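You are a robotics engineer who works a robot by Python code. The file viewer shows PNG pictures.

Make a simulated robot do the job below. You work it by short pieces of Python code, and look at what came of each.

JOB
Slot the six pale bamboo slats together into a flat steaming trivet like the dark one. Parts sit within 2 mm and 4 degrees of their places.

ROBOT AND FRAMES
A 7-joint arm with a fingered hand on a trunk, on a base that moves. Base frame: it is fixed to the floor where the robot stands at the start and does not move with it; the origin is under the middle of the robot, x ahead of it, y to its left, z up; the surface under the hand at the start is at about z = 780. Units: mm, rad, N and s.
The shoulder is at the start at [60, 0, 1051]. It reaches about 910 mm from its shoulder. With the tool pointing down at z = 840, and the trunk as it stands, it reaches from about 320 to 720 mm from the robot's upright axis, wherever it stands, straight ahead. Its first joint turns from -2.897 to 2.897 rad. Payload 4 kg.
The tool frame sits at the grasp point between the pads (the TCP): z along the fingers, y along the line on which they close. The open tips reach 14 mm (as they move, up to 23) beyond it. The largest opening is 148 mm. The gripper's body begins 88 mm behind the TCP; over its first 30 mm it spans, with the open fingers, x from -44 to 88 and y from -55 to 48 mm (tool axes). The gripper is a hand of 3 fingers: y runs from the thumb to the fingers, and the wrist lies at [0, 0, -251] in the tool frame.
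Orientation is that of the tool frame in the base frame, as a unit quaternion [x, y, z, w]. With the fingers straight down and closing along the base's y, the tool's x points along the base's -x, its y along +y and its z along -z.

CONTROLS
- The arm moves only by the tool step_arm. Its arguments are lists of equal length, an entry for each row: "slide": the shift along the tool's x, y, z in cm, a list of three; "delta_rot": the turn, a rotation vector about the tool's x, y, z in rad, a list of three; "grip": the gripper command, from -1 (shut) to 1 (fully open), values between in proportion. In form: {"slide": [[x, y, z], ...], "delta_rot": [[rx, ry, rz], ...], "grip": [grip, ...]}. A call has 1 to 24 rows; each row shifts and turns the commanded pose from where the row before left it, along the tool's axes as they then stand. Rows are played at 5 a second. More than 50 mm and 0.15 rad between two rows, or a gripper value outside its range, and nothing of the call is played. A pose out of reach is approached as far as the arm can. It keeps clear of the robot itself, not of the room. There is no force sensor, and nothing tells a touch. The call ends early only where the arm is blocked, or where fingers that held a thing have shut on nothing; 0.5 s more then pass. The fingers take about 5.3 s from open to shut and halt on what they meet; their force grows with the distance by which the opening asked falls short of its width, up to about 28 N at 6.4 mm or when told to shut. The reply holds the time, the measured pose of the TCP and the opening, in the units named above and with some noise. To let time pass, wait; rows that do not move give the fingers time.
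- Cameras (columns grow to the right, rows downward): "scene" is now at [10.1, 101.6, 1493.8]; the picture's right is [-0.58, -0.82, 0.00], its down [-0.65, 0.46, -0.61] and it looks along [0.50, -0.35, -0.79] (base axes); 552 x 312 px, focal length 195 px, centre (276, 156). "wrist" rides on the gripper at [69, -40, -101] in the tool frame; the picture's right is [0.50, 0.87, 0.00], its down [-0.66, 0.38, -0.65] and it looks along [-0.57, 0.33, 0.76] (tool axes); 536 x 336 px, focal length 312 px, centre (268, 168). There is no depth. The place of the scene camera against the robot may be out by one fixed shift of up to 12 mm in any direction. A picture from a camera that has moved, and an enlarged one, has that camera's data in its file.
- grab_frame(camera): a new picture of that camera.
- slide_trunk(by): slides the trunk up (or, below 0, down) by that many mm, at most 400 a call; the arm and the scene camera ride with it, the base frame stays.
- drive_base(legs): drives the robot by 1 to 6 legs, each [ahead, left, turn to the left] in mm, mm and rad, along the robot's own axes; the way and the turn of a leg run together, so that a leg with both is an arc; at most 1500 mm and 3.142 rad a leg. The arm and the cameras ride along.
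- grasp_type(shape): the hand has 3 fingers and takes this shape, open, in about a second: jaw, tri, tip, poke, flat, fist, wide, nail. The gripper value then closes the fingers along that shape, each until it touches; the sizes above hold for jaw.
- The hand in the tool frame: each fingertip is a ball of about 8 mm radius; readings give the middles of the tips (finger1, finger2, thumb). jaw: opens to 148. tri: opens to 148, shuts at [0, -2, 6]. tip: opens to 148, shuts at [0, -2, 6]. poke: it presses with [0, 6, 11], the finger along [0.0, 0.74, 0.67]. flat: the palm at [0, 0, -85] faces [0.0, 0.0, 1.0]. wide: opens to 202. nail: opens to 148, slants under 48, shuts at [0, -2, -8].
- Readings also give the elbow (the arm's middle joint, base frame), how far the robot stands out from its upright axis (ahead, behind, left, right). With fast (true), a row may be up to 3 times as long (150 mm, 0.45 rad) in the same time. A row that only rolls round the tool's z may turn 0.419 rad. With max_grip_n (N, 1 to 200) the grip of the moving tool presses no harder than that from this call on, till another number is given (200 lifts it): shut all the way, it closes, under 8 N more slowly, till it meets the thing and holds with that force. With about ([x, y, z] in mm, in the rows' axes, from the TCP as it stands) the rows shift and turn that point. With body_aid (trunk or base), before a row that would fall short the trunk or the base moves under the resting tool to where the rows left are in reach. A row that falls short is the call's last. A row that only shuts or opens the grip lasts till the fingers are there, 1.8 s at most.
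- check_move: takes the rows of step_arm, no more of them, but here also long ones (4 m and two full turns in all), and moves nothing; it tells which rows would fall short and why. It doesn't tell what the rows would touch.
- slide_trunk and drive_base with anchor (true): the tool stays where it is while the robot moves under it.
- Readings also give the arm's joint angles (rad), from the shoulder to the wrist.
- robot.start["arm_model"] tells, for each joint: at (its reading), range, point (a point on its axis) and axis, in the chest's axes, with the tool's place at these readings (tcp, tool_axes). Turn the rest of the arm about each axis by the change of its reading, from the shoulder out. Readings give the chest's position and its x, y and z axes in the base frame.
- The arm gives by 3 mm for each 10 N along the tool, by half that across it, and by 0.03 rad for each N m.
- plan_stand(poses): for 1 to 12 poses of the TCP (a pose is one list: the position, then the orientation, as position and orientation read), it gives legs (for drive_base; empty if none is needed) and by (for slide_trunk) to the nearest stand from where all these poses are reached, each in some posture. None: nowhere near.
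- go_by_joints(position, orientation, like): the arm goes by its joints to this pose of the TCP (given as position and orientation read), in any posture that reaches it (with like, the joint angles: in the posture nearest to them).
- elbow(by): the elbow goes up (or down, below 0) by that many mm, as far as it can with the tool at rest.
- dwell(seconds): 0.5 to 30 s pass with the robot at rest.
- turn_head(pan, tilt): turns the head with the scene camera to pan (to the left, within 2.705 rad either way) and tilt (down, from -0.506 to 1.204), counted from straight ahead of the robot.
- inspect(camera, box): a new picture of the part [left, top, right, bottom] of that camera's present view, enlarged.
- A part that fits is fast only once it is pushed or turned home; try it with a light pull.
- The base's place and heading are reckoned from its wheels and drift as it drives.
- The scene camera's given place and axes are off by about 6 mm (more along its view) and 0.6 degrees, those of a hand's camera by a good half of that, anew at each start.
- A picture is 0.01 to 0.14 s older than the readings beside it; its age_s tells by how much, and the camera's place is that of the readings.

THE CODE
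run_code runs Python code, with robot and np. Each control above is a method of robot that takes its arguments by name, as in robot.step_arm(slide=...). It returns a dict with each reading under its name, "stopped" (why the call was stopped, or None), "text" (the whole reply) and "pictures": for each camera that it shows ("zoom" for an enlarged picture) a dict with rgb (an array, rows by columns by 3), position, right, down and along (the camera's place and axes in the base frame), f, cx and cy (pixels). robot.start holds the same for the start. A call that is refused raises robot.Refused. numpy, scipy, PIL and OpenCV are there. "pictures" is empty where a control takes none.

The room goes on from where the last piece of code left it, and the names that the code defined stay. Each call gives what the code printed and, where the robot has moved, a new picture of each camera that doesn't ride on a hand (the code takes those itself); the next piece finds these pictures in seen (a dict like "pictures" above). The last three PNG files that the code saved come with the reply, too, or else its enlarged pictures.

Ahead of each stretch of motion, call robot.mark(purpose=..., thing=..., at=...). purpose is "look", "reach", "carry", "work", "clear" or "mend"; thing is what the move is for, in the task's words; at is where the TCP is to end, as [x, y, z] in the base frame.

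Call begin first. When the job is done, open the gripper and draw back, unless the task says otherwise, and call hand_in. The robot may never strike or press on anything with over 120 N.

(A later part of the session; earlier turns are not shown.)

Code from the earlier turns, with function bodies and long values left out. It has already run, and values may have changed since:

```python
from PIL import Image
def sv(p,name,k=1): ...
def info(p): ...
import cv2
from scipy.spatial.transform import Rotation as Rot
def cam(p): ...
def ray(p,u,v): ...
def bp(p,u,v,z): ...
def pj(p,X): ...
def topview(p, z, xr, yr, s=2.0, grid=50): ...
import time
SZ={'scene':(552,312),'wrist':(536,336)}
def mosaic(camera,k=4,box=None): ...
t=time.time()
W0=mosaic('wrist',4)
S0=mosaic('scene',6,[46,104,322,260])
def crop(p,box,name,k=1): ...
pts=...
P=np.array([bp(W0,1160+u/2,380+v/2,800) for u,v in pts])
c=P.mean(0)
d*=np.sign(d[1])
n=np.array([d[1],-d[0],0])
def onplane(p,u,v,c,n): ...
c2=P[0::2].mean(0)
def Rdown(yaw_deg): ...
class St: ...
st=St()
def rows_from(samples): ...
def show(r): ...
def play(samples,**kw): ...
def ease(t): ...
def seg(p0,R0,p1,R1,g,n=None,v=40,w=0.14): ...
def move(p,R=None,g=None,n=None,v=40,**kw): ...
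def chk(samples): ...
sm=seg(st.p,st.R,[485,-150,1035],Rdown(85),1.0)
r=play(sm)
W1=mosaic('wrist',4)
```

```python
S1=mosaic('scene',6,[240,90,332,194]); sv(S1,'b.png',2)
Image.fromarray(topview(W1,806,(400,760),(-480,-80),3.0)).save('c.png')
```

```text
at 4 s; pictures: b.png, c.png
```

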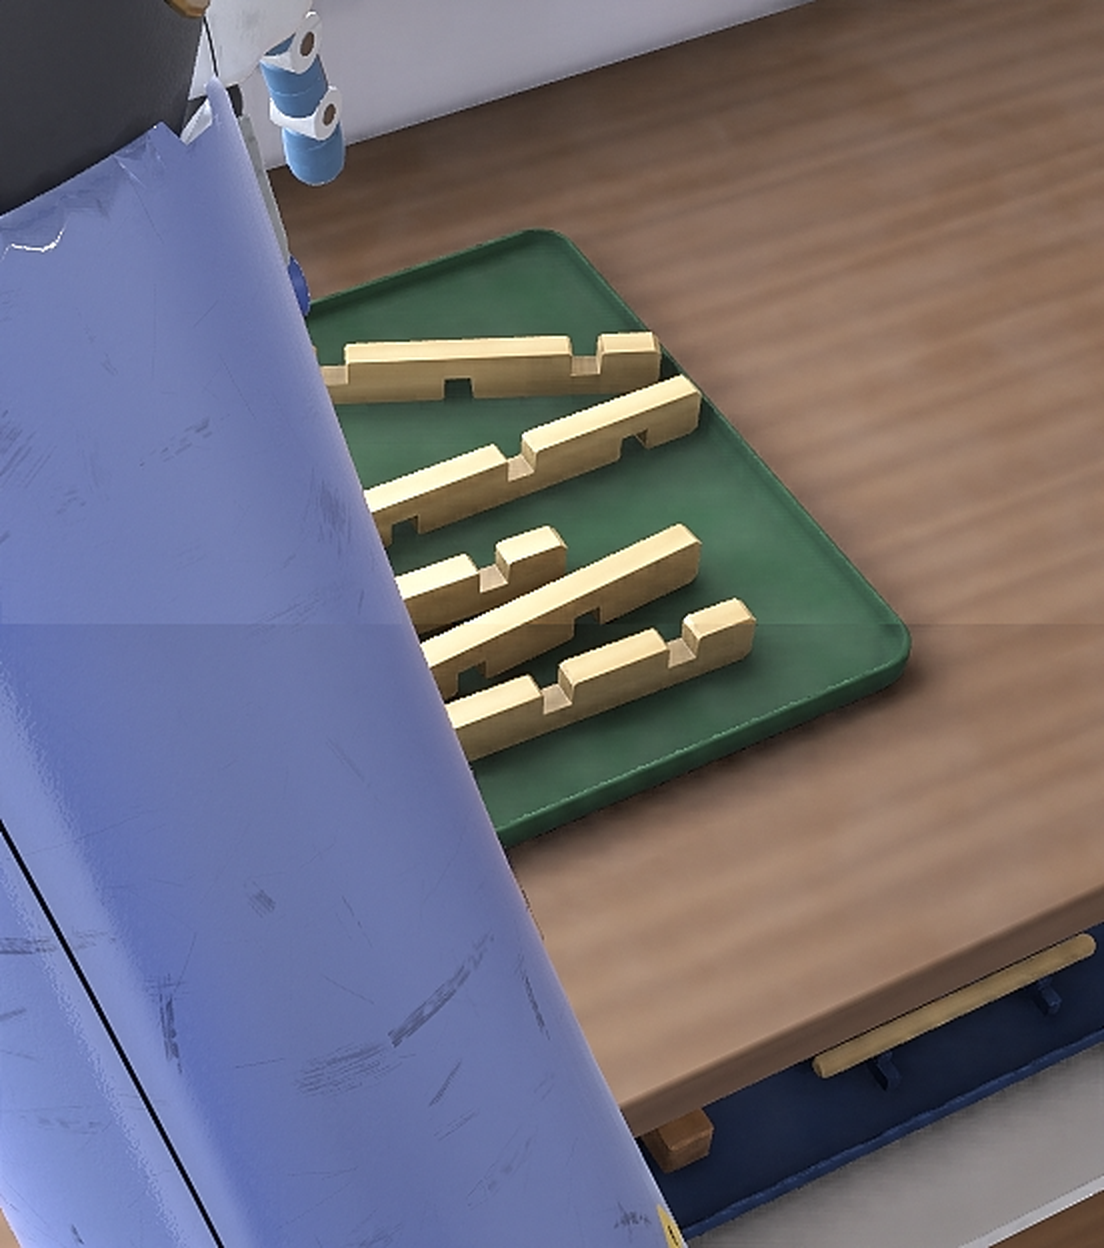

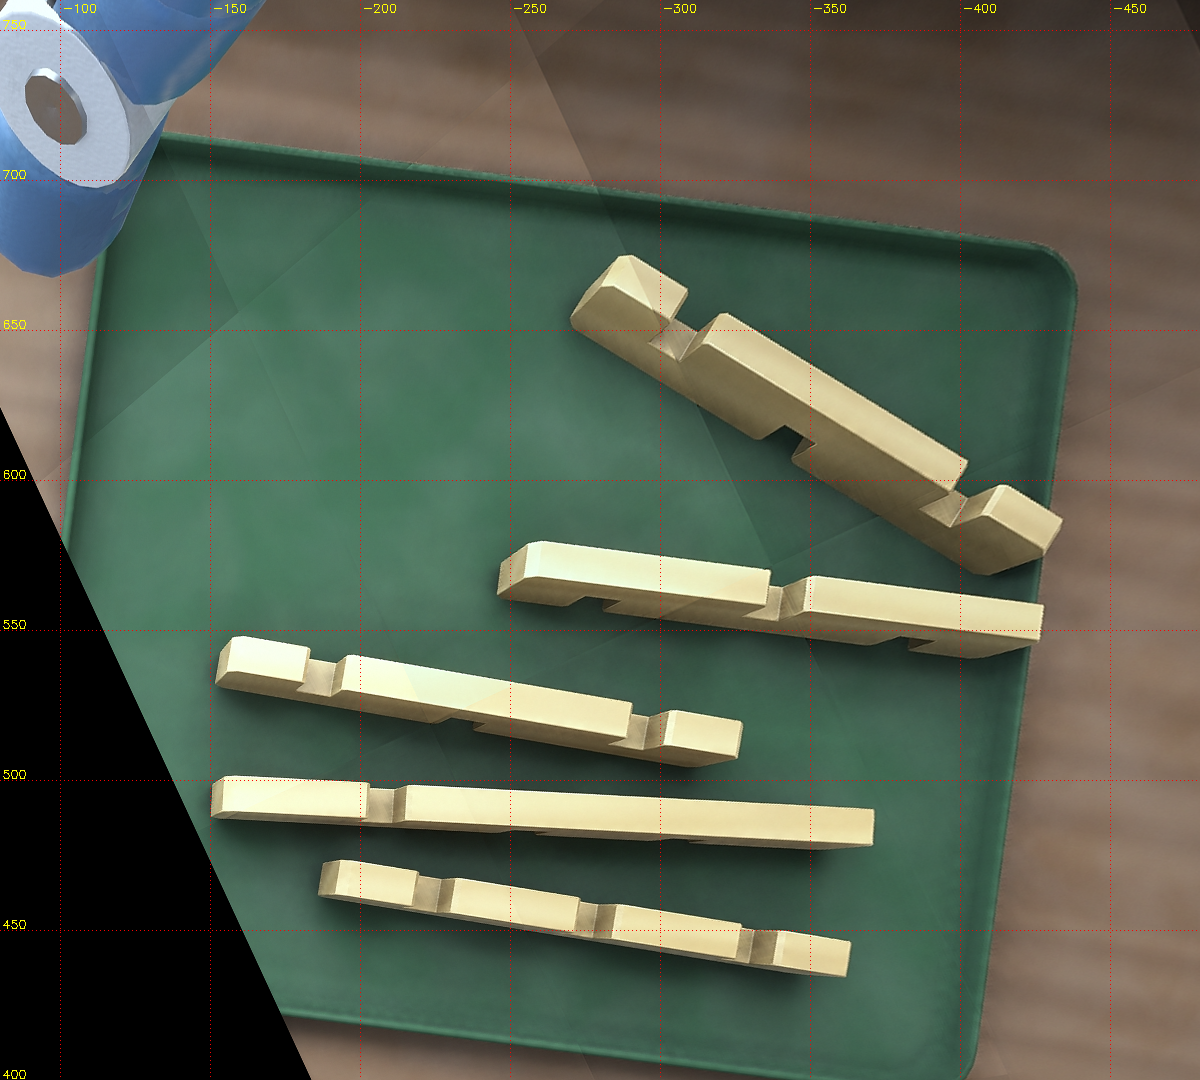

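```python
lib = r'''
import numpy as np, cv2
from scipy.spatial.transform import Rotation as Rot
from scipy.optimize import least_squares
from scipy.ndimage import map_coordinates
from PIL import Image
DIM=dict(W=11.6,H=23.5,P=55.0,N=12.2,c=1.2,e=3.0,Ll=220.,Ls=170.,D=12.0)
KIND={'L0':('Ll','UUU'),'S1':('Ls','UUU'),'S2':('Ll','DDU'),'S3':('Ls','UDU'),'S4':('Ls','DUD'),'S5':('Ls','UDU'),'F1':('Ls','DDD')}
# slat frame: origin at the middle of the top face, x along, z up
def profile(name,d):
    L=d[KIND[name][0]]/2; pat=KIND[name][1]; H,P,N,c,e,D=d['H'],d['P'],d['N']/2,d['c'],d['e'],d['D']
    pts=[(-L,-e),(-L+e,0)]
    for i in range(3):
        s=(i-1)*P
        if pat[i]=='U': pts+=[(s-N-c,0),(s-N,-c),(s-N,-D),(s+N,-D),(s+N,-c),(s+N+c,0)]
    pts+=[(L-e,0),(L,-e),(L,-H+e),(L-e,-H)]
    for i in (2,1,0):
        s=(i-1)*P
        if pat[i]=='D': pts+=[(s+N+c,-H),(s+N,-H+c),(s+N,-H+D),(s-N,-H+D),(s-N,-H+c),(s-N-c,-H)]
    pts+=[(-L+e,-H),(-L,-H+e)]
    return np.array(pts)
def edges(name,d):
    p=profile(name,d); n=len(p); w=d['W']/2
    a=np.c_[p[:,0],np.full(n,-w),p[:,1]]; b=np.c_[p[:,0],np.full(n,w),p[:,1]]
    return np.r_[a,b,a],np.r_[np.roll(a,-1,0),np.roll(b,-1,0),b]
def pieces(name,d):
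    L=d[KIND[name][0]]/2; pat=KIND[name][1]; H,P,N,c,e=d['H'],d['P'],d['N']/2,d['c'],d['e']; out=[]
    for side,sg in (('U',1),('D',-1)):
        cuts=[(-L,e)]
        for i in range(3):
            if pat[i]==side: cuts+=[((i-1)*P-N,c),((i-1)*P+N,c)]
        cuts.append((L,e))
        for (a,ca),(b,cb) in zip(cuts[::2],cuts[1::2]):
            t=0 if sg>0 else H; q=np.sqrt(.5)
            hs=[(1,0,0,b),(-1,0,0,-a),(0,1,0,d['W']/2),(0,-1,0,d['W']/2),(0,0,sg,t),(0,0,-sg,-t+H-d['D']),(q,0,sg*q,q*(b+t-cb)),(-q,0,sg*q,q*(-a+t-ca))]
            out.append(np.array(hs,float))
    cuts=[-L]+[s for i in range(3) for s in ((i-1)*P-N,(i-1)*P+N)]+[L]
    for a,b in zip(cuts[::2],cuts[1::2]):
        out.append(np.array([(1,0,0,b),(-1,0,0,-a),(0,1,0,d['W']/2),(0,-1,0,d['W']/2),(0,0,1,-5),(0,0,-1,H-5)],float))
    return out
def camof(p): return np.array(p['position'],float),np.array([p['right'],p['down'],p['along']],float)
def proj(p,X,CR=None):
    C,R=CR or camof(p); q=(X-C)@R.T; z=np.maximum(q[:,2],1e-3)
    return np.c_[p['cx']+p['f']*q[:,0]/z,p['cy']+p['f']*q[:,1]/z]
def hidden(X,C,poses,d):
    hid=np.zeros(len(X),bool)
    for nm,(t,R) in poses.items():
        x=(X-t)@R; c=(C-t)@R; v=c-x
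        for hs in pieces(nm,d):
            num=hs[:,3]-0.04-x@hs[:,:3].T; den=v@hs[:,:3].T; den=np.where(np.abs(den)<1e-9,1e-9,den); s=num/den
            lo=np.where(den<0,s,0).max(1).clip(0); hi=np.where(den>0,s,1).min(1)
            hid|=lo<hi
    return hid
def samples(p,nm,poses,d,CR=None,step=1.0):
    C,Rc=CR or camof(p); A,B=edges(nm,d); I=[];T=[]
    for i,l in enumerate(np.linalg.norm(B-A,axis=1)):
        if l<3: continue
        k=max(2,int((l-1.6)/(step if l>26 else step/2))); I+=[i]*k; T+=list(np.linspace(0.8/l,1-0.8/l,k))
    I=np.array(I);T=np.array(T); t,R=poses[nm]
    x=A[I]+(B[I]-A[I])*T[:,None]; X=x@R.T+t; dr=(B[I]-A[I]); dr/=np.linalg.norm(dr,axis=1)[:,None]
    uv=proj(p,X,(C,Rc)); du=proj(p,X+0.1*dr@R.T,(C,Rc))-uv; du/=np.linalg.norm(du,axis=1)[:,None]+1e-12
    h,w=p['rgb'].shape[:2]
    ok=(uv[:,0]>5)&(uv[:,0]<w-5)&(uv[:,1]>5)&(uv[:,1]<h-5)&~hidden(X,C,poses,d)
    return I[ok],T[ok],uv[ok],np.c_[-du[ok,1],du[ok,0]]
def prep(p):
    if 'blur' not in p:
        im=p['rgb'].astype('float32'); p['blur']=cv2.GaussianBlur(im,(0,0),0.9); b=cv2.GaussianBlur(im,(0,0),2)
        m=(b[...,2]>b[...,0]+5)&(b[...,2]>b[...,1]+3)&(b[...,2]>60)
        m=cv2.morphologyEx(m.astype('uint8'),cv2.MORPH_OPEN,np.ones((7,7),'uint8'))
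        m=cv2.morphologyEx(m,cv2.MORPH_CLOSE,np.ones((41,41),'uint8'))
        p['mask']=cv2.dilate(m,np.ones((17,17),'uint8'))>0
def match(p,nm,poses,d,rng,CR=None,thr=3.0):
    prep(p); I,T,uv,n=samples(p,nm,poses,d,CR)
    if len(I)==0: return I,T,uv,n
    ok=~p['mask'][uv[:,1].astype(int),uv[:,0].astype(int)]; I,T,uv,n=I[ok],T[ok],uv[ok],n[ok]
    s=np.arange(-rng-1,rng+1.01,0.5); q=uv[:,None,:]+n[:,None,:]*s[None,:,None]-0.5
    v=np.stack([map_coordinates(p['blur'][...,k],[q[...,1],q[...,0]],order=1,mode='nearest') for k in range(3)],-1)
    g=np.linalg.norm(v[:,2:]-v[:,:-2],axis=2)/np.sqrt(3); s=s[1:-1]
    pk=np.zeros_like(g,bool); pk[:,1:-1]=(g[:,1:-1]>=g[:,:-2])&(g[:,1:-1]>g[:,2:])
    sc=np.where(pk&(g>thr),np.sqrt(g)*np.exp(-0.5*(s/(0.7*rng))**2),0); j=sc.argmax(1); r=np.arange(len(j)); ok=sc[r,j]>0
    j=j.clip(1,len(s)-2); a,b,c=g[r,j-1],g[r,j],g[r,j+1]; off=s[j]+0.5*np.clip(0.5*(a-c)/(a-2*b+c-1e-9),-1,1)
    return I[ok],T[ok],(uv+n*off[:,None])[ok],n[ok]
def resid(p,nm,pose,d,m,CR=None):
    I,T,uv,n=m
    if len(I)==0: return np.zeros(0)
    A,B=edges(nm,d); X=(A[I]+(B[I]-A[I])*T[:,None])@pose[1].T+pose[0]
    return ((proj(p,X,CR)-uv)*n).sum(1)
def rob(r,s): return np.sign(r)*np.sqrt(np.log1p((r/s)**2))
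def flat(x,y,z,yaw): return np.array([x,y,z],float),Rot.from_euler('z',yaw,degrees=True).as_matrix()
def upd(pose,v): return pose[0]+v[:3],Rot.from_rotvec(np.radians(v[3:6])).as_matrix()@pose[1]
def desc(pose): return np.r_[pose[0],Rot.from_matrix(pose[1]).as_euler('ZYX',degrees=True)]
def fit(p,poses,free,d=None,dims=(),rngs=(12,8,5,3,2.5),CR=None,verbose=True):
    # free: {name: list of dof indices}
    d=dict(d or DIM); poses=dict(poses)
    for rng in rngs:
        M={nm:match(p,nm,poses,d,rng,CR) for nm in free}
        def unpack(x):
            k=0;P=dict(poses);dd=dict(d)
            for nm,ix in free.items():
                v=np.zeros(6); v[list(ix)]=x[k:k+len(ix)]; k+=len(ix); P[nm]=upd(poses[nm],v)
            for q in dims: dd[q]=d[q]+x[k]; k+=1
            return P,dd
        def f(x):
            P,dd=unpack(x); return np.concatenate([rob(resid(p,nm,P[nm],dd,M[nm],CR),max(0.8,rng/4)) for nm in free]+[0.05*x])
        n=sum(len(v) for v in free.values())+len(dims)
        poses,d=unpack(least_squares(f,np.zeros(n),max_nfev=25).x)
    if verbose:
        for nm in free:
            r=resid(p,nm,poses[nm],d,M[nm],CR); print(nm,desc(poses[nm]),'n',len(r),'med|r| %.2f'%(np.median(np.abs(r)) if len(r) else -1))
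        if dims: print({k:round(float(v),2) for k,v in d.items()})
    return poses,d
def overlay(p,poses,name,d=None,CR=None,box=None,k=None,only=None):
    d=d or DIM; U=[samples(p,nm,poses,d,CR)[2] for nm in (only or poses)]; U=np.concatenate(U); h,w=p['rgb'].shape[:2]
    if box is None: box=(int(max(0,U[:,0].min()-40)),int(max(0,U[:,1].min()-40)),int(min(w,U[:,0].max()+40)),int(min(h,U[:,1].max()+40)))
    im=p['rgb'][box[1]:box[3],box[0]:box[2]]
    k=k or min(1400/im.shape[1],1000/im.shape[0]); im=cv2.resize(im,None,fx=k,fy=k,interpolation=cv2.INTER_CUBIC if k>1 else cv2.INTER_AREA)
    for u,v in (U-box[:2])*k-0.5: cv2.circle(im,(int(u*16),int(v*16)),10,(255,0,0),-1,cv2.LINE_AA,4)
    Image.fromarray(im).save(name)
'''
open('slatlib.py','w').write(lib); exec(lib)
def tv(u,v): return np.array([760-v/3,-80-u/3])
def init(a,b,z=806):
    a=tv(*a);b=tv(*b); c=(a+b)/2; return flat(c[0],c[1],z,np.degrees(np.arctan2(*(a-b)[::-1])))
poses={'S1':init((339,877),(849,958)),'S2':init((225,796),(873,827)),'S3':init((233,653),(739,738)),'S4':init((528,558),(1041,622)),'S5':init((620,270),(1053,534))}
XYA=(0,1,5); ALL=(0,1,2,3,4,5)
poses,_=fit(W1,poses,{k:XYA for k in poses},rngs=(6,4))
poses,d1=fit(W1,poses,{k:XYA for k in poses},dims=list(DIM),rngs=(4,3,2.5,2))
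overlay(W1,poses,'a.png',d1)
p6,_=fit(W1,poses,{k:ALL for k in poses},d=d1,rngs=(3,2))
pl,d0=fit(W0,{'L0':flat(489.87,118.79,800,80.06)},{'L0':XYA},dims=[k for k in DIM if k!='Ls'],rngs=(5,4,3,2))
pl,_=fit(W0,pl,{'L0':ALL},d=d1,rngs=(5,4,3,2))
overlay(W0,pl,'b.png',d1)
```

```text
S1 [ 454.05 -279.1   806.     80.75    0.      0.  ] n 1155 med|r| 0.59
S2 [ 490.12 -264.53  806.     87.02    0.      0.  ] n 1063 med|r| 0.39
S3 [ 528.12 -242.92  806.     80.29    0.      0.  ] n 1010 med|r| 0.45
S4 [ 563.36 -343.11  806.     82.69    0.      0.  ] n 906 med|r| 0.37
S5 [ 626.03 -359.23  806.     58.49    0.      0.  ] n 1047 med|r| 0.45
S1 [ 454.02 -279.4   806.     80.77    0.      0.  ] n 1169 med|r| 0.15
S2 [ 490.18 -264.27  806.     87.      0.      0.  ] n 1039 med|r| 0.13
S3 [ 528.16 -242.94  806.     80.3     0.      0.  ] n 1104 med|r| 0.17
S4 [ 563.4  -343.28  806.     82.74    0.      0.  ] n 983 med|r| 0.14
S5 [ 626.07 -359.2   806.     58.52    0.      0.  ] n 1119 med|r| 0.25
{'W': 11.84, 'H': 23.37, 'P': 54.77, 'N': 12.39, 'c': 1.45, 'e': 2.79, 'Ll': 219.07, 'Ls': 174.25, 'D': 11.82}
S1 [ 454.02 -279.38  806.03   80.78   -0.08    0.04] n 1168 med|r| 0.16
S2 [ 490.18 -264.27  806.01   87.01   -0.01    0.03] n 1039 med|r| 0.12
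S3 [ 528.16 -242.98  805.9    80.31   -0.02   -0.16] n 1103 med|r| 0.14
S4 [ 563.13 -342.8   806.68   82.78   -0.07   -0.28] n 986 med|r| 0.12
S5 [ 625.48 -358.49  806.96   58.8    -0.33   -0.39] n 1118 med|r| 0.22
L0 [490.02 119.   800.    80.12   0.     0.  ] n 1264 med|r| 0.17
{'W': 11.71, 'H': 23.76, 'P': 54.96, 'N': 12.21, 'c': 1.44, 'e': 2.96, 'Ll': 219.88, 'Ls': 170.0, 'D': 12.0}
L0 [489.65 118.38 800.71  80.14  -0.08   0.07] n 1256 med|r| 0.16
at 4 s; pictures: a.png, b.png
```

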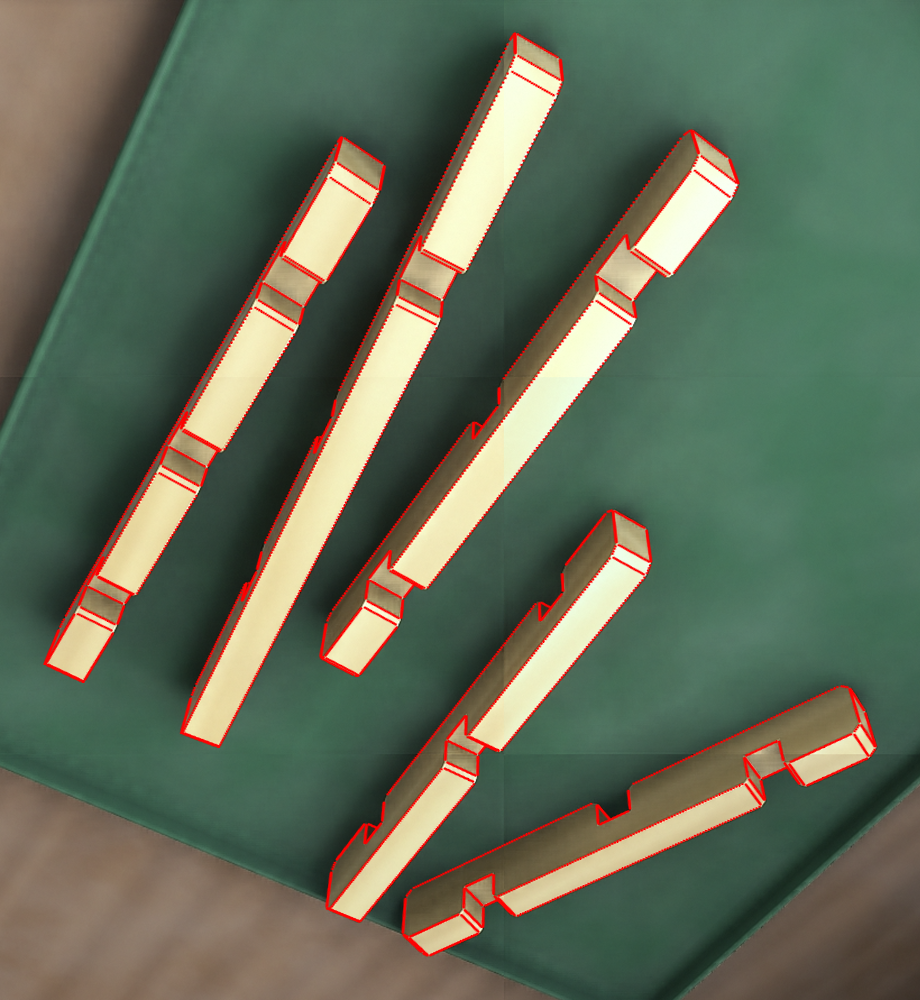

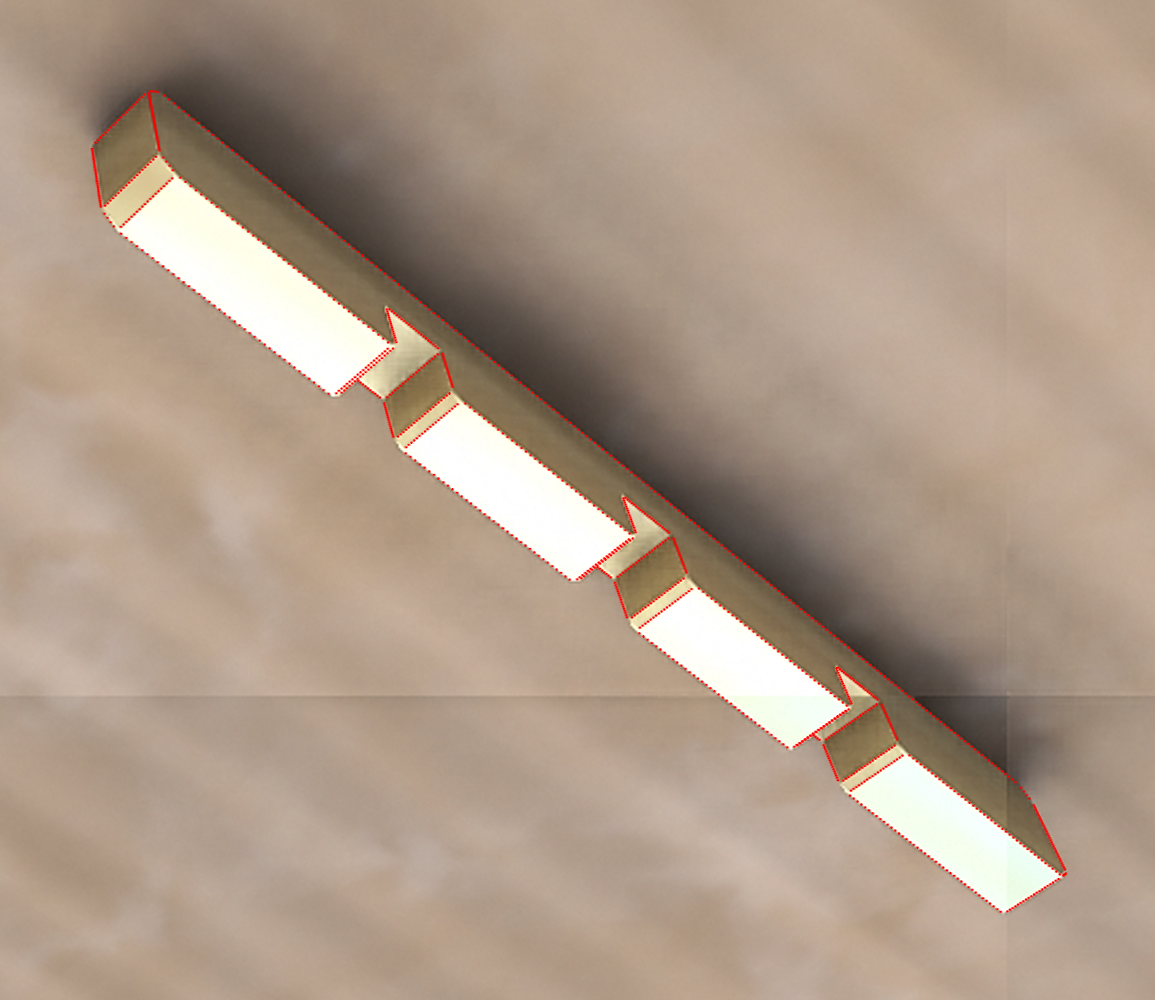

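```python
DIM.update(W=11.9,H=23.8,P=55.0,N=12.4,c=1.5,e=3.0,Ll=220.,Ls=175.,D=12.0)
poses,_=fit(W1,poses,{k:(0,1,2,5) for k in poses},rngs=(5,3,2))
pl,_=fit(W0,{'L0':flat(490.02,119,800,80.12)},{'L0':(0,1,2,5)},rngs=(5,3,2)); poses.update(pl)
W0['rd']=robot.start
def G(op): return op/74-1
def yaw(pose): return np.degrees(np.arctan2(pose[1][1,0],pose[1][0,0]))
R=Rdown(yaw(poses['S3'])); p=poses['S3'][0]+5.5*R[:,1]; p[2]=850
robot.mark(purpose='reach',thing='first short cross slat',at=[p[0],p[1],806])
r=move(p,R,G(34),n=20)
def look(k=4,box=None):
    w=mosaic('wrist',k,box); w['rd']=st.last; w['cmd']=(st.p.copy(),st.R.copy()); return w
def small(w,name,s=0.6):
    Image.fromarray(cv2.resize(w['rgb'],None,fx=s,fy=s,interpolation=cv2.INTER_AREA)).save(name)
W2=look(); print(W2['position'])
overlay(W2,poses,'a.png',box=(0,0,2144,1344),k=0.6)
S2=mosaic('scene',6,[220,110,312,162]); sv(S2,'b.png',2)
```

```text
S1 [ 454.02 -280.38  804.45   80.77    0.      0.  ] n 1175 med|r| 0.14
S2 [ 490.33 -265.07  804.72   87.      0.      0.  ] n 1045 med|r| 0.12
S3 [ 528.54 -243.74  804.43   80.3     0.      0.  ] n 1099 med|r| 0.23
S4 [ 563.77 -344.19  805.01   82.75    0.      0.  ] n 989 med|r| 0.23
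S5 [ 626.77 -360.35  804.75   58.51    0.      0.  ] n 1129 med|r| 0.32
L0 [490.23 119.22 799.63  80.12   0.     0.  ] n 1258 med|r| 0.19
t 7.9 pos [534.3, -243.0, 851.3] err [0.34 1.67 1.3 ] rot err(deg) [-0.07  0.09  0.46] open 34.1 stopped None
  tips [[21.8, 12.1, 5.4], [-22.1, 12.1, 5.8], [0.1, -24.2, 6.1]] joints [0.007, 0.881, -0.74, 1.492, 0.651, 1.025, -0.745] chest [-0.4, 0.2, 1050.3] base [-4.6, 2.5, 0.006]
[ 505.4 -171.4  949.7]
at 8 s; pictures: scene, a.png, b.png
```

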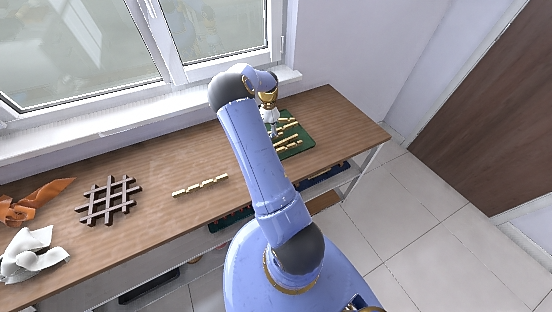

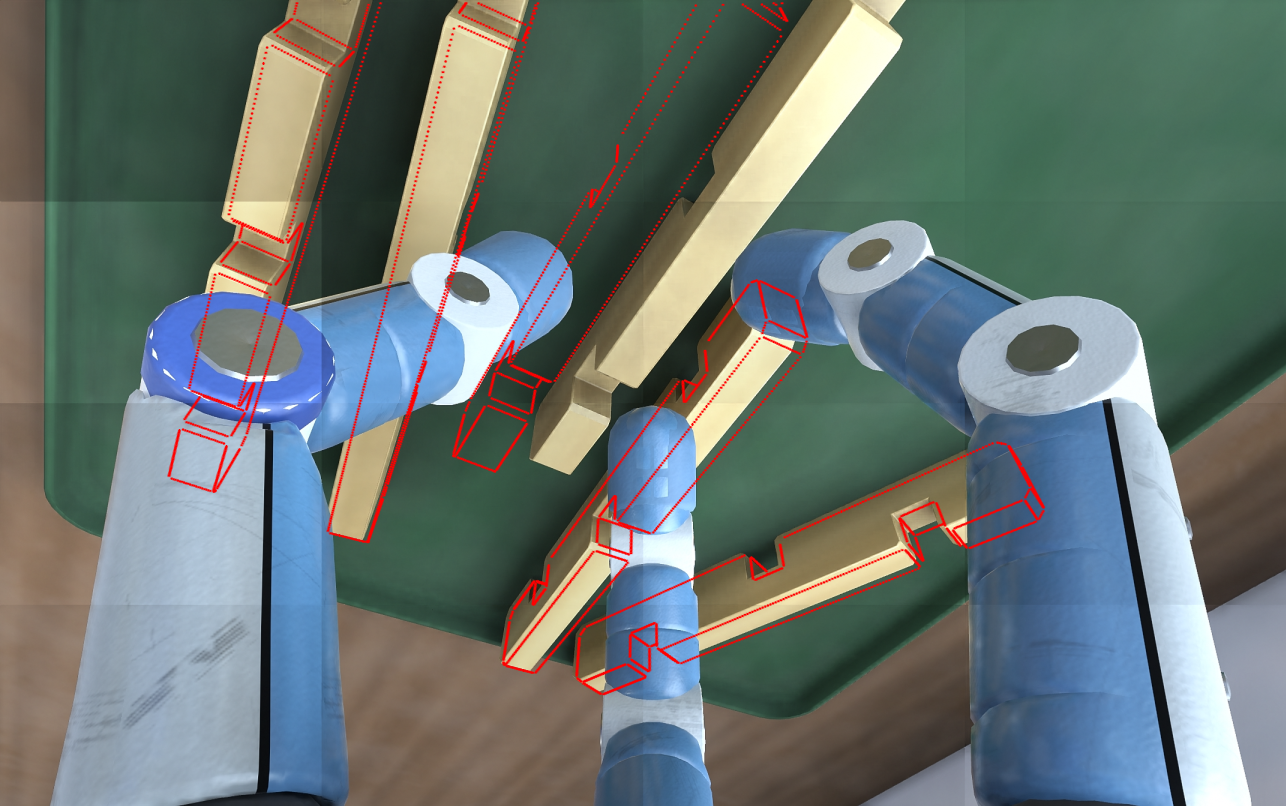

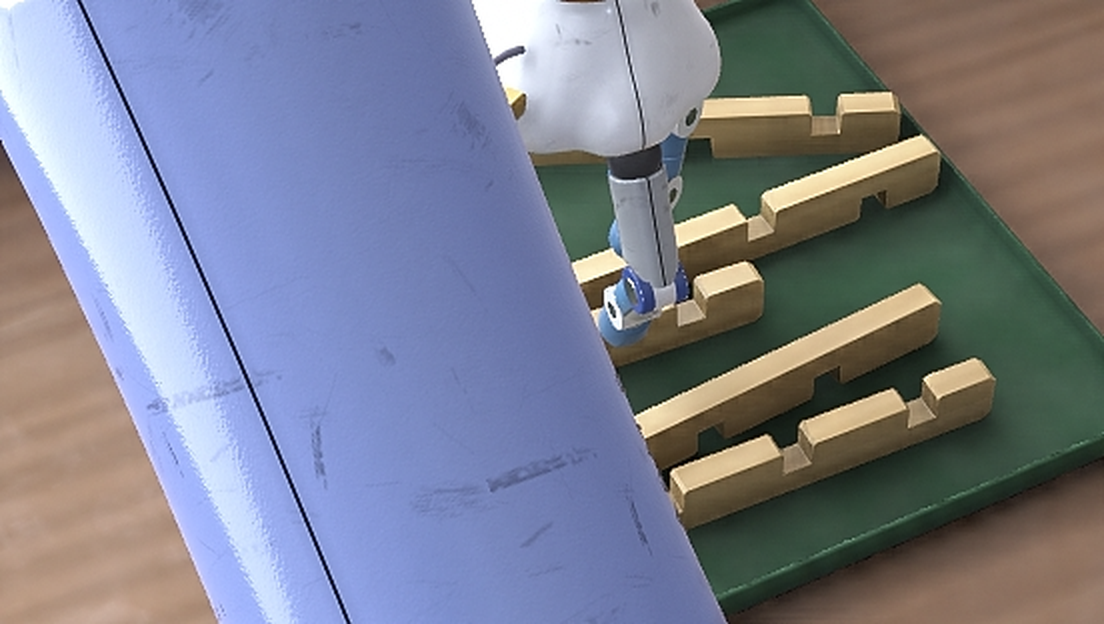

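```python
def pnp(p,nm,obj,img,pose0,CR=None):
    obj=np.array(obj,float); img=np.array(img,float)
    f=lambda v:(proj(p,obj@upd(pose0,np.r_[v[:3],0,0,v[3]])[1].T+pose0[0]+v[:3],CR)-img).ravel()
    v=least_squares(f,np.zeros(4)).x; return upd(pose0,np.r_[v[:3],0,0,v[3]])
w=DIM['W']/2
q=dict(poses)
q['S3']=pnp(W2,'S3',[(-84.5,w,0),(-84.5,-w,0),(-47.3,w,0),(-47.3,-w,0),(47.3,w,0),(47.3,-w,0)],np.array([(531,458),(571,473),(597,371),(638,386),(851,3),(901,43)])/0.6,poses['S3'])
print(desc(q['S3']))
fr={k:(0,1,2,5) for k in ['S1','S2','S3','S4','S5']}
q,_=fit(W2,q,fr,rngs=(20,14,8,5,3))
q,_=fit(W2,q,{k:ALL for k in fr},rngs=(5,3,2.5))
overlay(W2,q,'a.png',box=(0,0,2144,1344),k=0.6)
wn=robot.grab_frame(camera='wrist')['pictures']['wrist']; overlay(wn,q,'b.png',box=(0,0,536,336),k=2); print(info(wn))
```

```text
[ 549.05 -237.58  804.23   79.98    0.      0.  ]
S1 [ 452.1  -281.98  803.01   80.94    0.      0.  ] n 452 med|r| 0.25
S2 [ 488.39 -266.42  803.5    87.17    0.      0.  ] n 445 med|r| 0.38
S3 [ 549.58 -238.78  803.48   79.75    0.      0.  ] n 732 med|r| 0.31
S4 [ 562.06 -345.51  803.42   82.93    0.      0.  ] n 603 med|r| 0.43
S5 [ 625.28 -361.47  803.29   58.65    0.      0.  ] n 587 med|r| 0.45
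S1 [ 452.   -282.12  802.8    80.97    0.18   -0.16] n 452 med|r| 0.18
S2 [ 488.34 -266.42  803.45   87.17   -0.03   -0.33] n 444 med|r| 0.14
S3 [ 549.72 -238.84  803.14   79.67    0.23    0.2 ] n 731 med|r| 0.19
S4 [ 562.02 -345.66  803.32   82.87    0.15   -0.51] n 601 med|r| 0.14
S5 [ 625.22 -361.46  803.27   58.53    0.14   -0.87] n 585 med|r| 0.23
{'position': [505.4, -171.4, 949.7], 'right': [0.9359, 0.3522, -0.0003], 'down': [0.2659, -0.706, 0.6565], 'along': [0.231, -0.6145, -0.7544], 'f': 311.9, 'cx': 268.0, 'cy': 168.0, 'age_s': 0.081, 'rgb': (336, 536, 3)}
at 8 s; pictures: a.png, b.png
```

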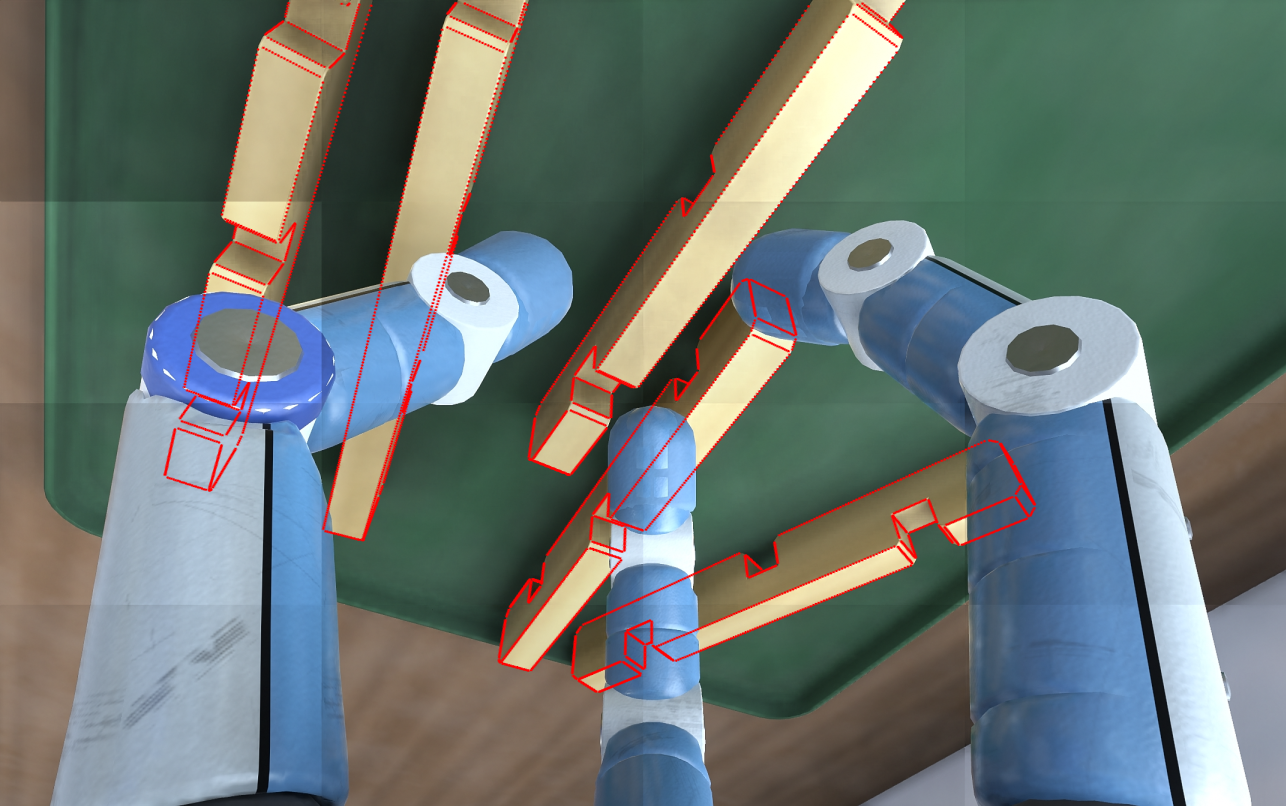

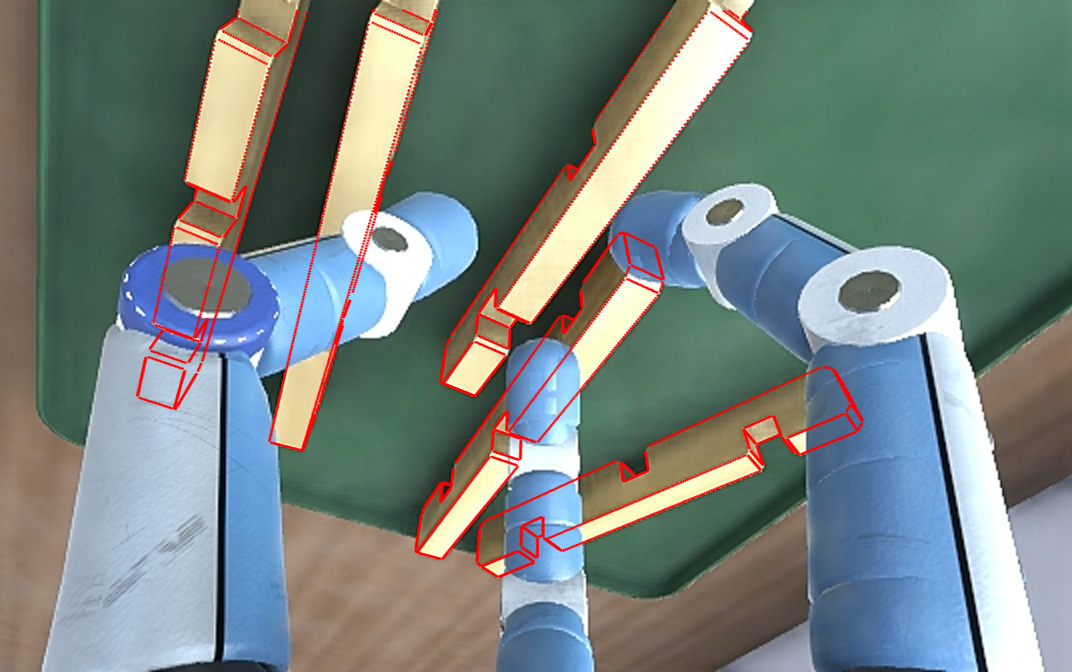

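```python
def tool(rd): return np.array(rd['position'],float),Rot.from_quat(rd['orientation']).as_matrix()
np.set_printoptions(precision=3)
for w_ in (W0,W1,W2):
    t,R=tool(w_['rd']); C,Rc=camof(w_); print((C-t)@R,(Rc@R).ravel(), w_['rd']['orientation'])
a=np.radians(30); b=np.arcsin(0.6533)
Rct=np.array([[0.5,np.cos(a),0],[-np.cos(b)*np.cos(a),np.cos(b)*0.5,-np.sin(b)],[-np.sin(b)*np.cos(a),np.sin(b)*0.5,np.cos(b)]])
Wt=dict(W2); Wt.update(position=[68.5,-40,-99.5],right=Rct[0],down=Rct[1],along=Rct[2])
for (u,v),x in (((470,287),9.5),((247,342),11)):
    print('thumb',onplane(Wt,u/.6,v/.6,np.array([x,0,0]),np.array([1,0,0])))
n1=np.array([0.5,-0.866,0]); 
for (u,v),x in (((870,254),9.5),((1043,349),11)):
    X=onplane(Wt,u/.6,v/.6,n1*x,n1); print('f1',X@np.array([.866,.5,0]),X[2])
def drawballs(w_,Wt,tips,name,box,k=1,rad=8.3):
    im=w_['rgb'].copy(); C=np.array(Wt['position'])
    for T in tips:
        d=np.array(T)-C; L=np.linalg.norm(d); d/=L; e1=np.cross(d,[0,0,1]); e1/=np.linalg.norm(e1); e2=np.cross(d,e1); al=np.arcsin(rad/L)
        th=np.linspace(0,2*np.pi,90); X=C+100*(np.cos(al)*d+np.sin(al)*(np.outer(np.cos(th),e1)+np.outer(np.sin(th),e2)))
        for u,v in pj(Wt,X): cv2.circle(im,(int(u),int(v)),1,(255,0,0),-1)
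    im=Image.fromarray(im).crop(box); im.resize((int(im.width*k),int(im.height*k))).save(name)
drawballs(W2,Wt,[[21.7,12.5,6],[-21.7,12.5,6],[0,-25,6]],'a.png',(650,320,1600,1000),1.4)
drawballs(W1,Wt,[[71,41,6],[-71,41,6],[0,-82,6]],'b.png',(0,0,2144,1344),0.6)
```

```text
[ 68.8 -40.6 -99. ] [ 0.5    0.866  0.    -0.656  0.379 -0.653 -0.566  0.326  0.757] [0.0, 1.0, 0.0, 0.0]
[  68.074  -40.067 -100.347] [ 0.501  0.865  0.    -0.654  0.379 -0.654 -0.566  0.328  0.756] [0.739, 0.674, -0.001, 0.0]
[ 65.877 -40.155 -98.449] [ 0.498  0.867 -0.002 -0.655  0.375 -0.656 -0.568  0.328  0.755] [0.762, 0.648, -0.001, 0.0]
thumb [  9.5   -33.129 -12.121]
thumb [ 11.    -52.041 -39.505]
f1 40.45481370967799 -9.658898872848027
f1 51.358891559471566 -40.20342247358426
at 8 s; pictures: a.png, b.png
```

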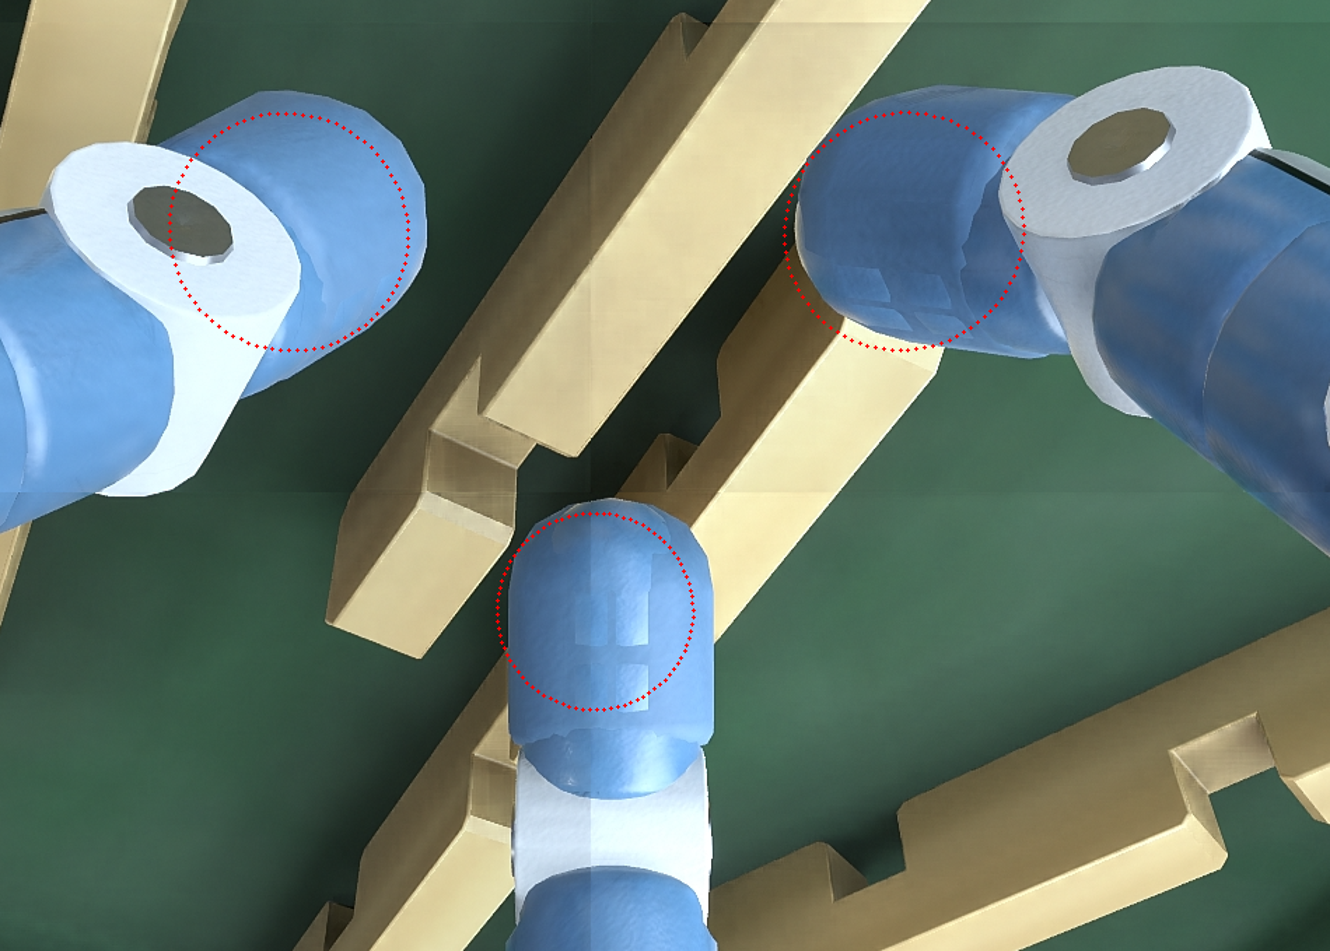

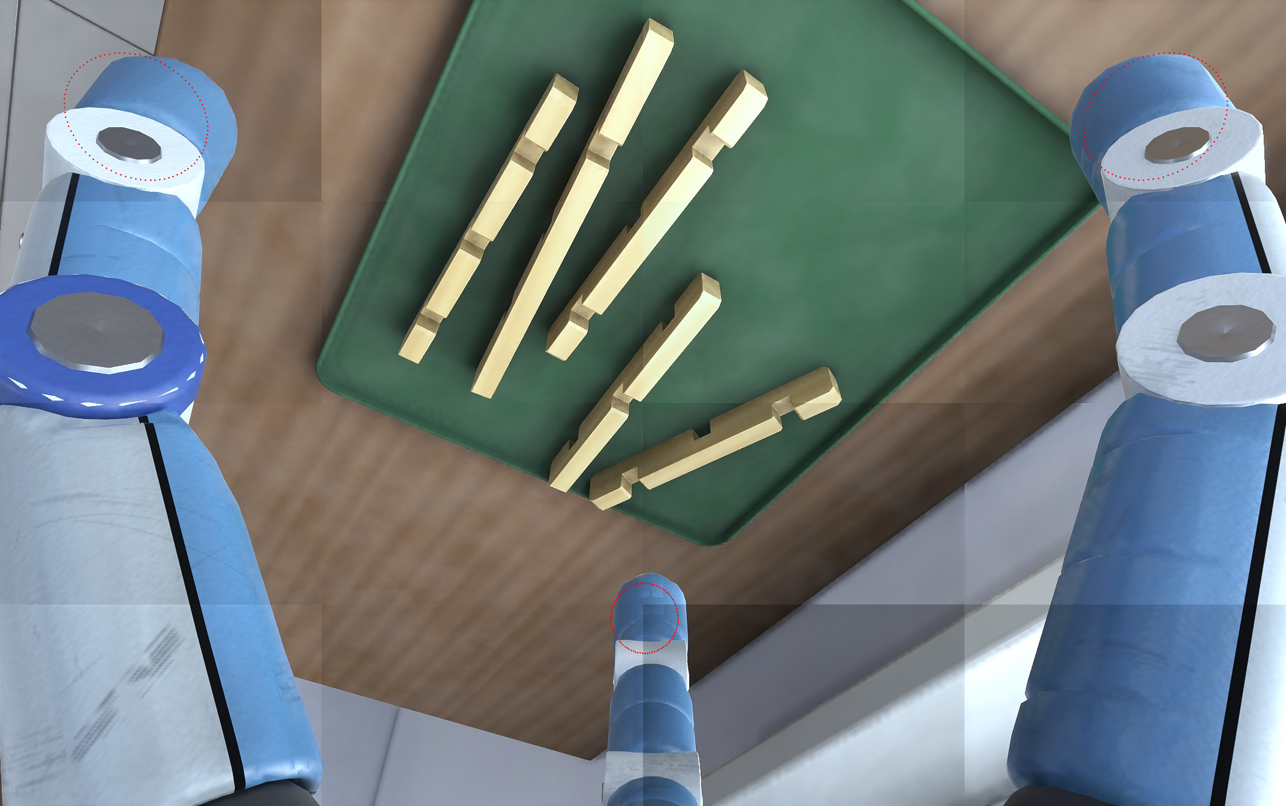

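```python
from scipy.interpolate import CubicSpline, PchipInterpolator
q,_=fit(W2,{k:flat(*q[k][0],yaw(q[k])) for k in q},fr,rngs=(5,3,2.5),verbose=False); poses=dict(q); poses2=dict(q)
def curve(pts,Rs,gs,n,rs=None):
    # smooth path through pts (first = present pose)
    pts=np.array(pts,float); d=np.r_[0,np.cumsum(np.maximum(np.linalg.norm(np.diff(pts,axis=0),axis=1),1)**0.6)] if rs is None else np.array(rs,float)
    d=d/d[-1]; f=PchipInterpolator(d,pts); k=PchipInterpolator(d,np.cumsum([0]+[Rot.from_matrix(a.T@b).magnitude() for a,b in zip(Rs[:-1],Rs[1:])])); kd=k(d); out=[]
    for t in np.arange(1,n+1)/n:
        i=min(np.searchsorted(d,t-1e-9)-1,len(d)-2); u=(k(t)-kd[i])/(kd[i+1]-kd[i]) if kd[i+1]-kd[i]>1e-9 else 1.0
        out.append((f(t),Rs[i]@Rot.from_rotvec(Rot.from_matrix(Rs[i].T@Rs[i+1]).as_rotvec()*u).as_matrix(),gs[i] if isinstance(gs,list) else gs))
    return out
R=Rdown(yaw(poses['S3'])-0.1); p=poses['S3'][0]+4.2*R[:,1]+29*R[:,0]; p[2]=804.8
robot.mark(purpose='reach',thing='first short cross slat',at=p.tolist())
r=play(curve([st.p,p+[0,0,20],p],[st.R,R,R],st.g,9))
W3=look(); print(W3['position'])
def intool(w_,pose):
    # pose in the tool frame, by way of the camera only
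    C,Rc=camof(w_); return CT+RCT.T@(Rc@(pose[0]-C)), RCT.T@Rc@pose[1]
CT=np.array([68.5,-40,-99.5]); RCT=Rct
FL=np.diag([1,-1,-1.])
def dtool(w_,pose):
    t,R=intool(w_,pose); return np.r_[t,Rot.from_matrix(R@FL).as_euler('ZYX',degrees=True)]
q,_=fit(W3,poses,{k:ALL for k in ['S2','S3','S4','S5']},rngs=(20,14,8,5,3,2.5))
print(dtool(W3,q['S3']))
overlay(W3,q,'a.png',box=(0,0,2144,1344),k=0.6)
```

```text
t 10.2 pos [560.7, -211.2, 805.6] err [ 1.775 -0.191  0.8  ] rot err(deg) [-0.088 -0.073 -0.038] open 34.1 stopped None
  tips [[21.8, 12.1, 5.4], [-22.1, 12.1, 5.8], [0.1, -24.2, 6.1]] joints [-0.042, 0.983, -0.71, 1.452, 0.71, 0.974, -0.672] chest [-0.5, 0.2, 1051.2] base [-4.6, 2.5, 0.006]
[ 533.7 -138.2  905.3]
S2 [ 488.753 -266.961  802.909   87.245    0.234   -0.003] n 284 med|r| 0.26
S3 [ 550.864 -240.355  798.387   79.52     1.04   -15.092] n 484 med|r| 0.08
S4 [ 562.339 -346.082  803.204   82.848    0.163   -0.466] n 672 med|r| 0.15
S5 [ 624.964 -361.118  803.739   58.714    0.005   -1.301] n 698 med|r| 0.43
[-28.432  -4.78    7.851   0.106  -0.793 -15.061]
at 10 s; pictures: scene, a.png
```

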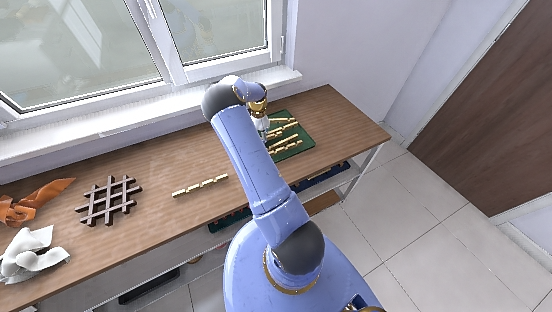

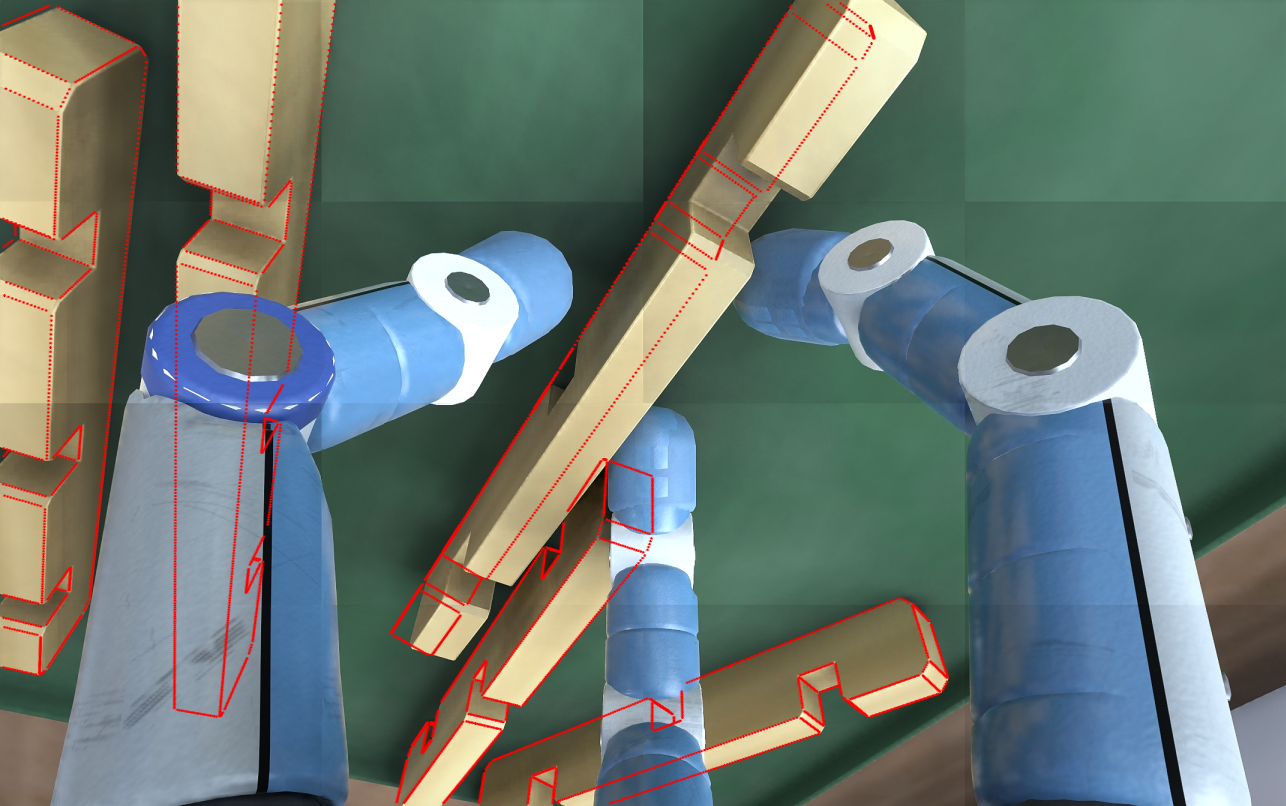

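```python
q=dict(poses)
q['S3']=pnp(W3,'S3',[(-84.5,w,0),(-84.5,-w,0),(-47.3,w,0),(-47.3,-w,0),(47.3,w,0),(47.3,-w,0)],np.array([(410,646),(455,660),(465,568),(513,585),(697,230),(754,265)])/0.6,poses['S3'])
print(desc(q['S3']))
q,_=fit(W3,q,fr,rngs=(12,8,5,3))
q6,_=fit(W3,q,{'S3':ALL},rngs=(5,3,2.5))
q7,dd=fit(W3,q6,{'S3':ALL},dims=['W','H','N','c','e','Ls','D'],rngs=(5,3,2.5))
print(dtool(W3,q6['S3']))
overlay(W3,q6,'a.png',box=(0,0,2144,1344),k=0.6)
```

```text
[ 556.031 -233.887  804.602   79.866    0.       0.   ]
S1 [ 452.446 -282.224  802.858   80.889    0.       0.   ] n 782 med|r| 0.51
S2 [ 488.696 -266.963  802.688   87.179    0.       0.   ] n 289 med|r| 0.30
S3 [ 556.327 -236.898  803.23    79.838    0.       0.   ] n 925 med|r| 0.45
S4 [ 562.41  -346.171  803.131   82.933    0.       0.   ] n 672 med|r| 0.38
S5 [ 624.977 -360.977  803.874   58.882    0.       0.   ] n 696 med|r| 0.62
S3 [ 556.312 -236.911  803.177   79.79     0.09    -0.421] n 925 med|r| 0.25
S3 [ 556.307 -236.96   803.139   79.782    0.101   -0.514] n 924 med|r| 0.14
{'W': 11.83, 'H': 24.03, 'P': 55.0, 'N': 12.4, 'c': 1.51, 'e': 3.01, 'Ll': 220.0, 'Ls': 175.14, 'D': 12.17}
[-24.085  -0.039   3.044  -0.163   0.157  -0.391]
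at 10 s; pictures: a.png
```

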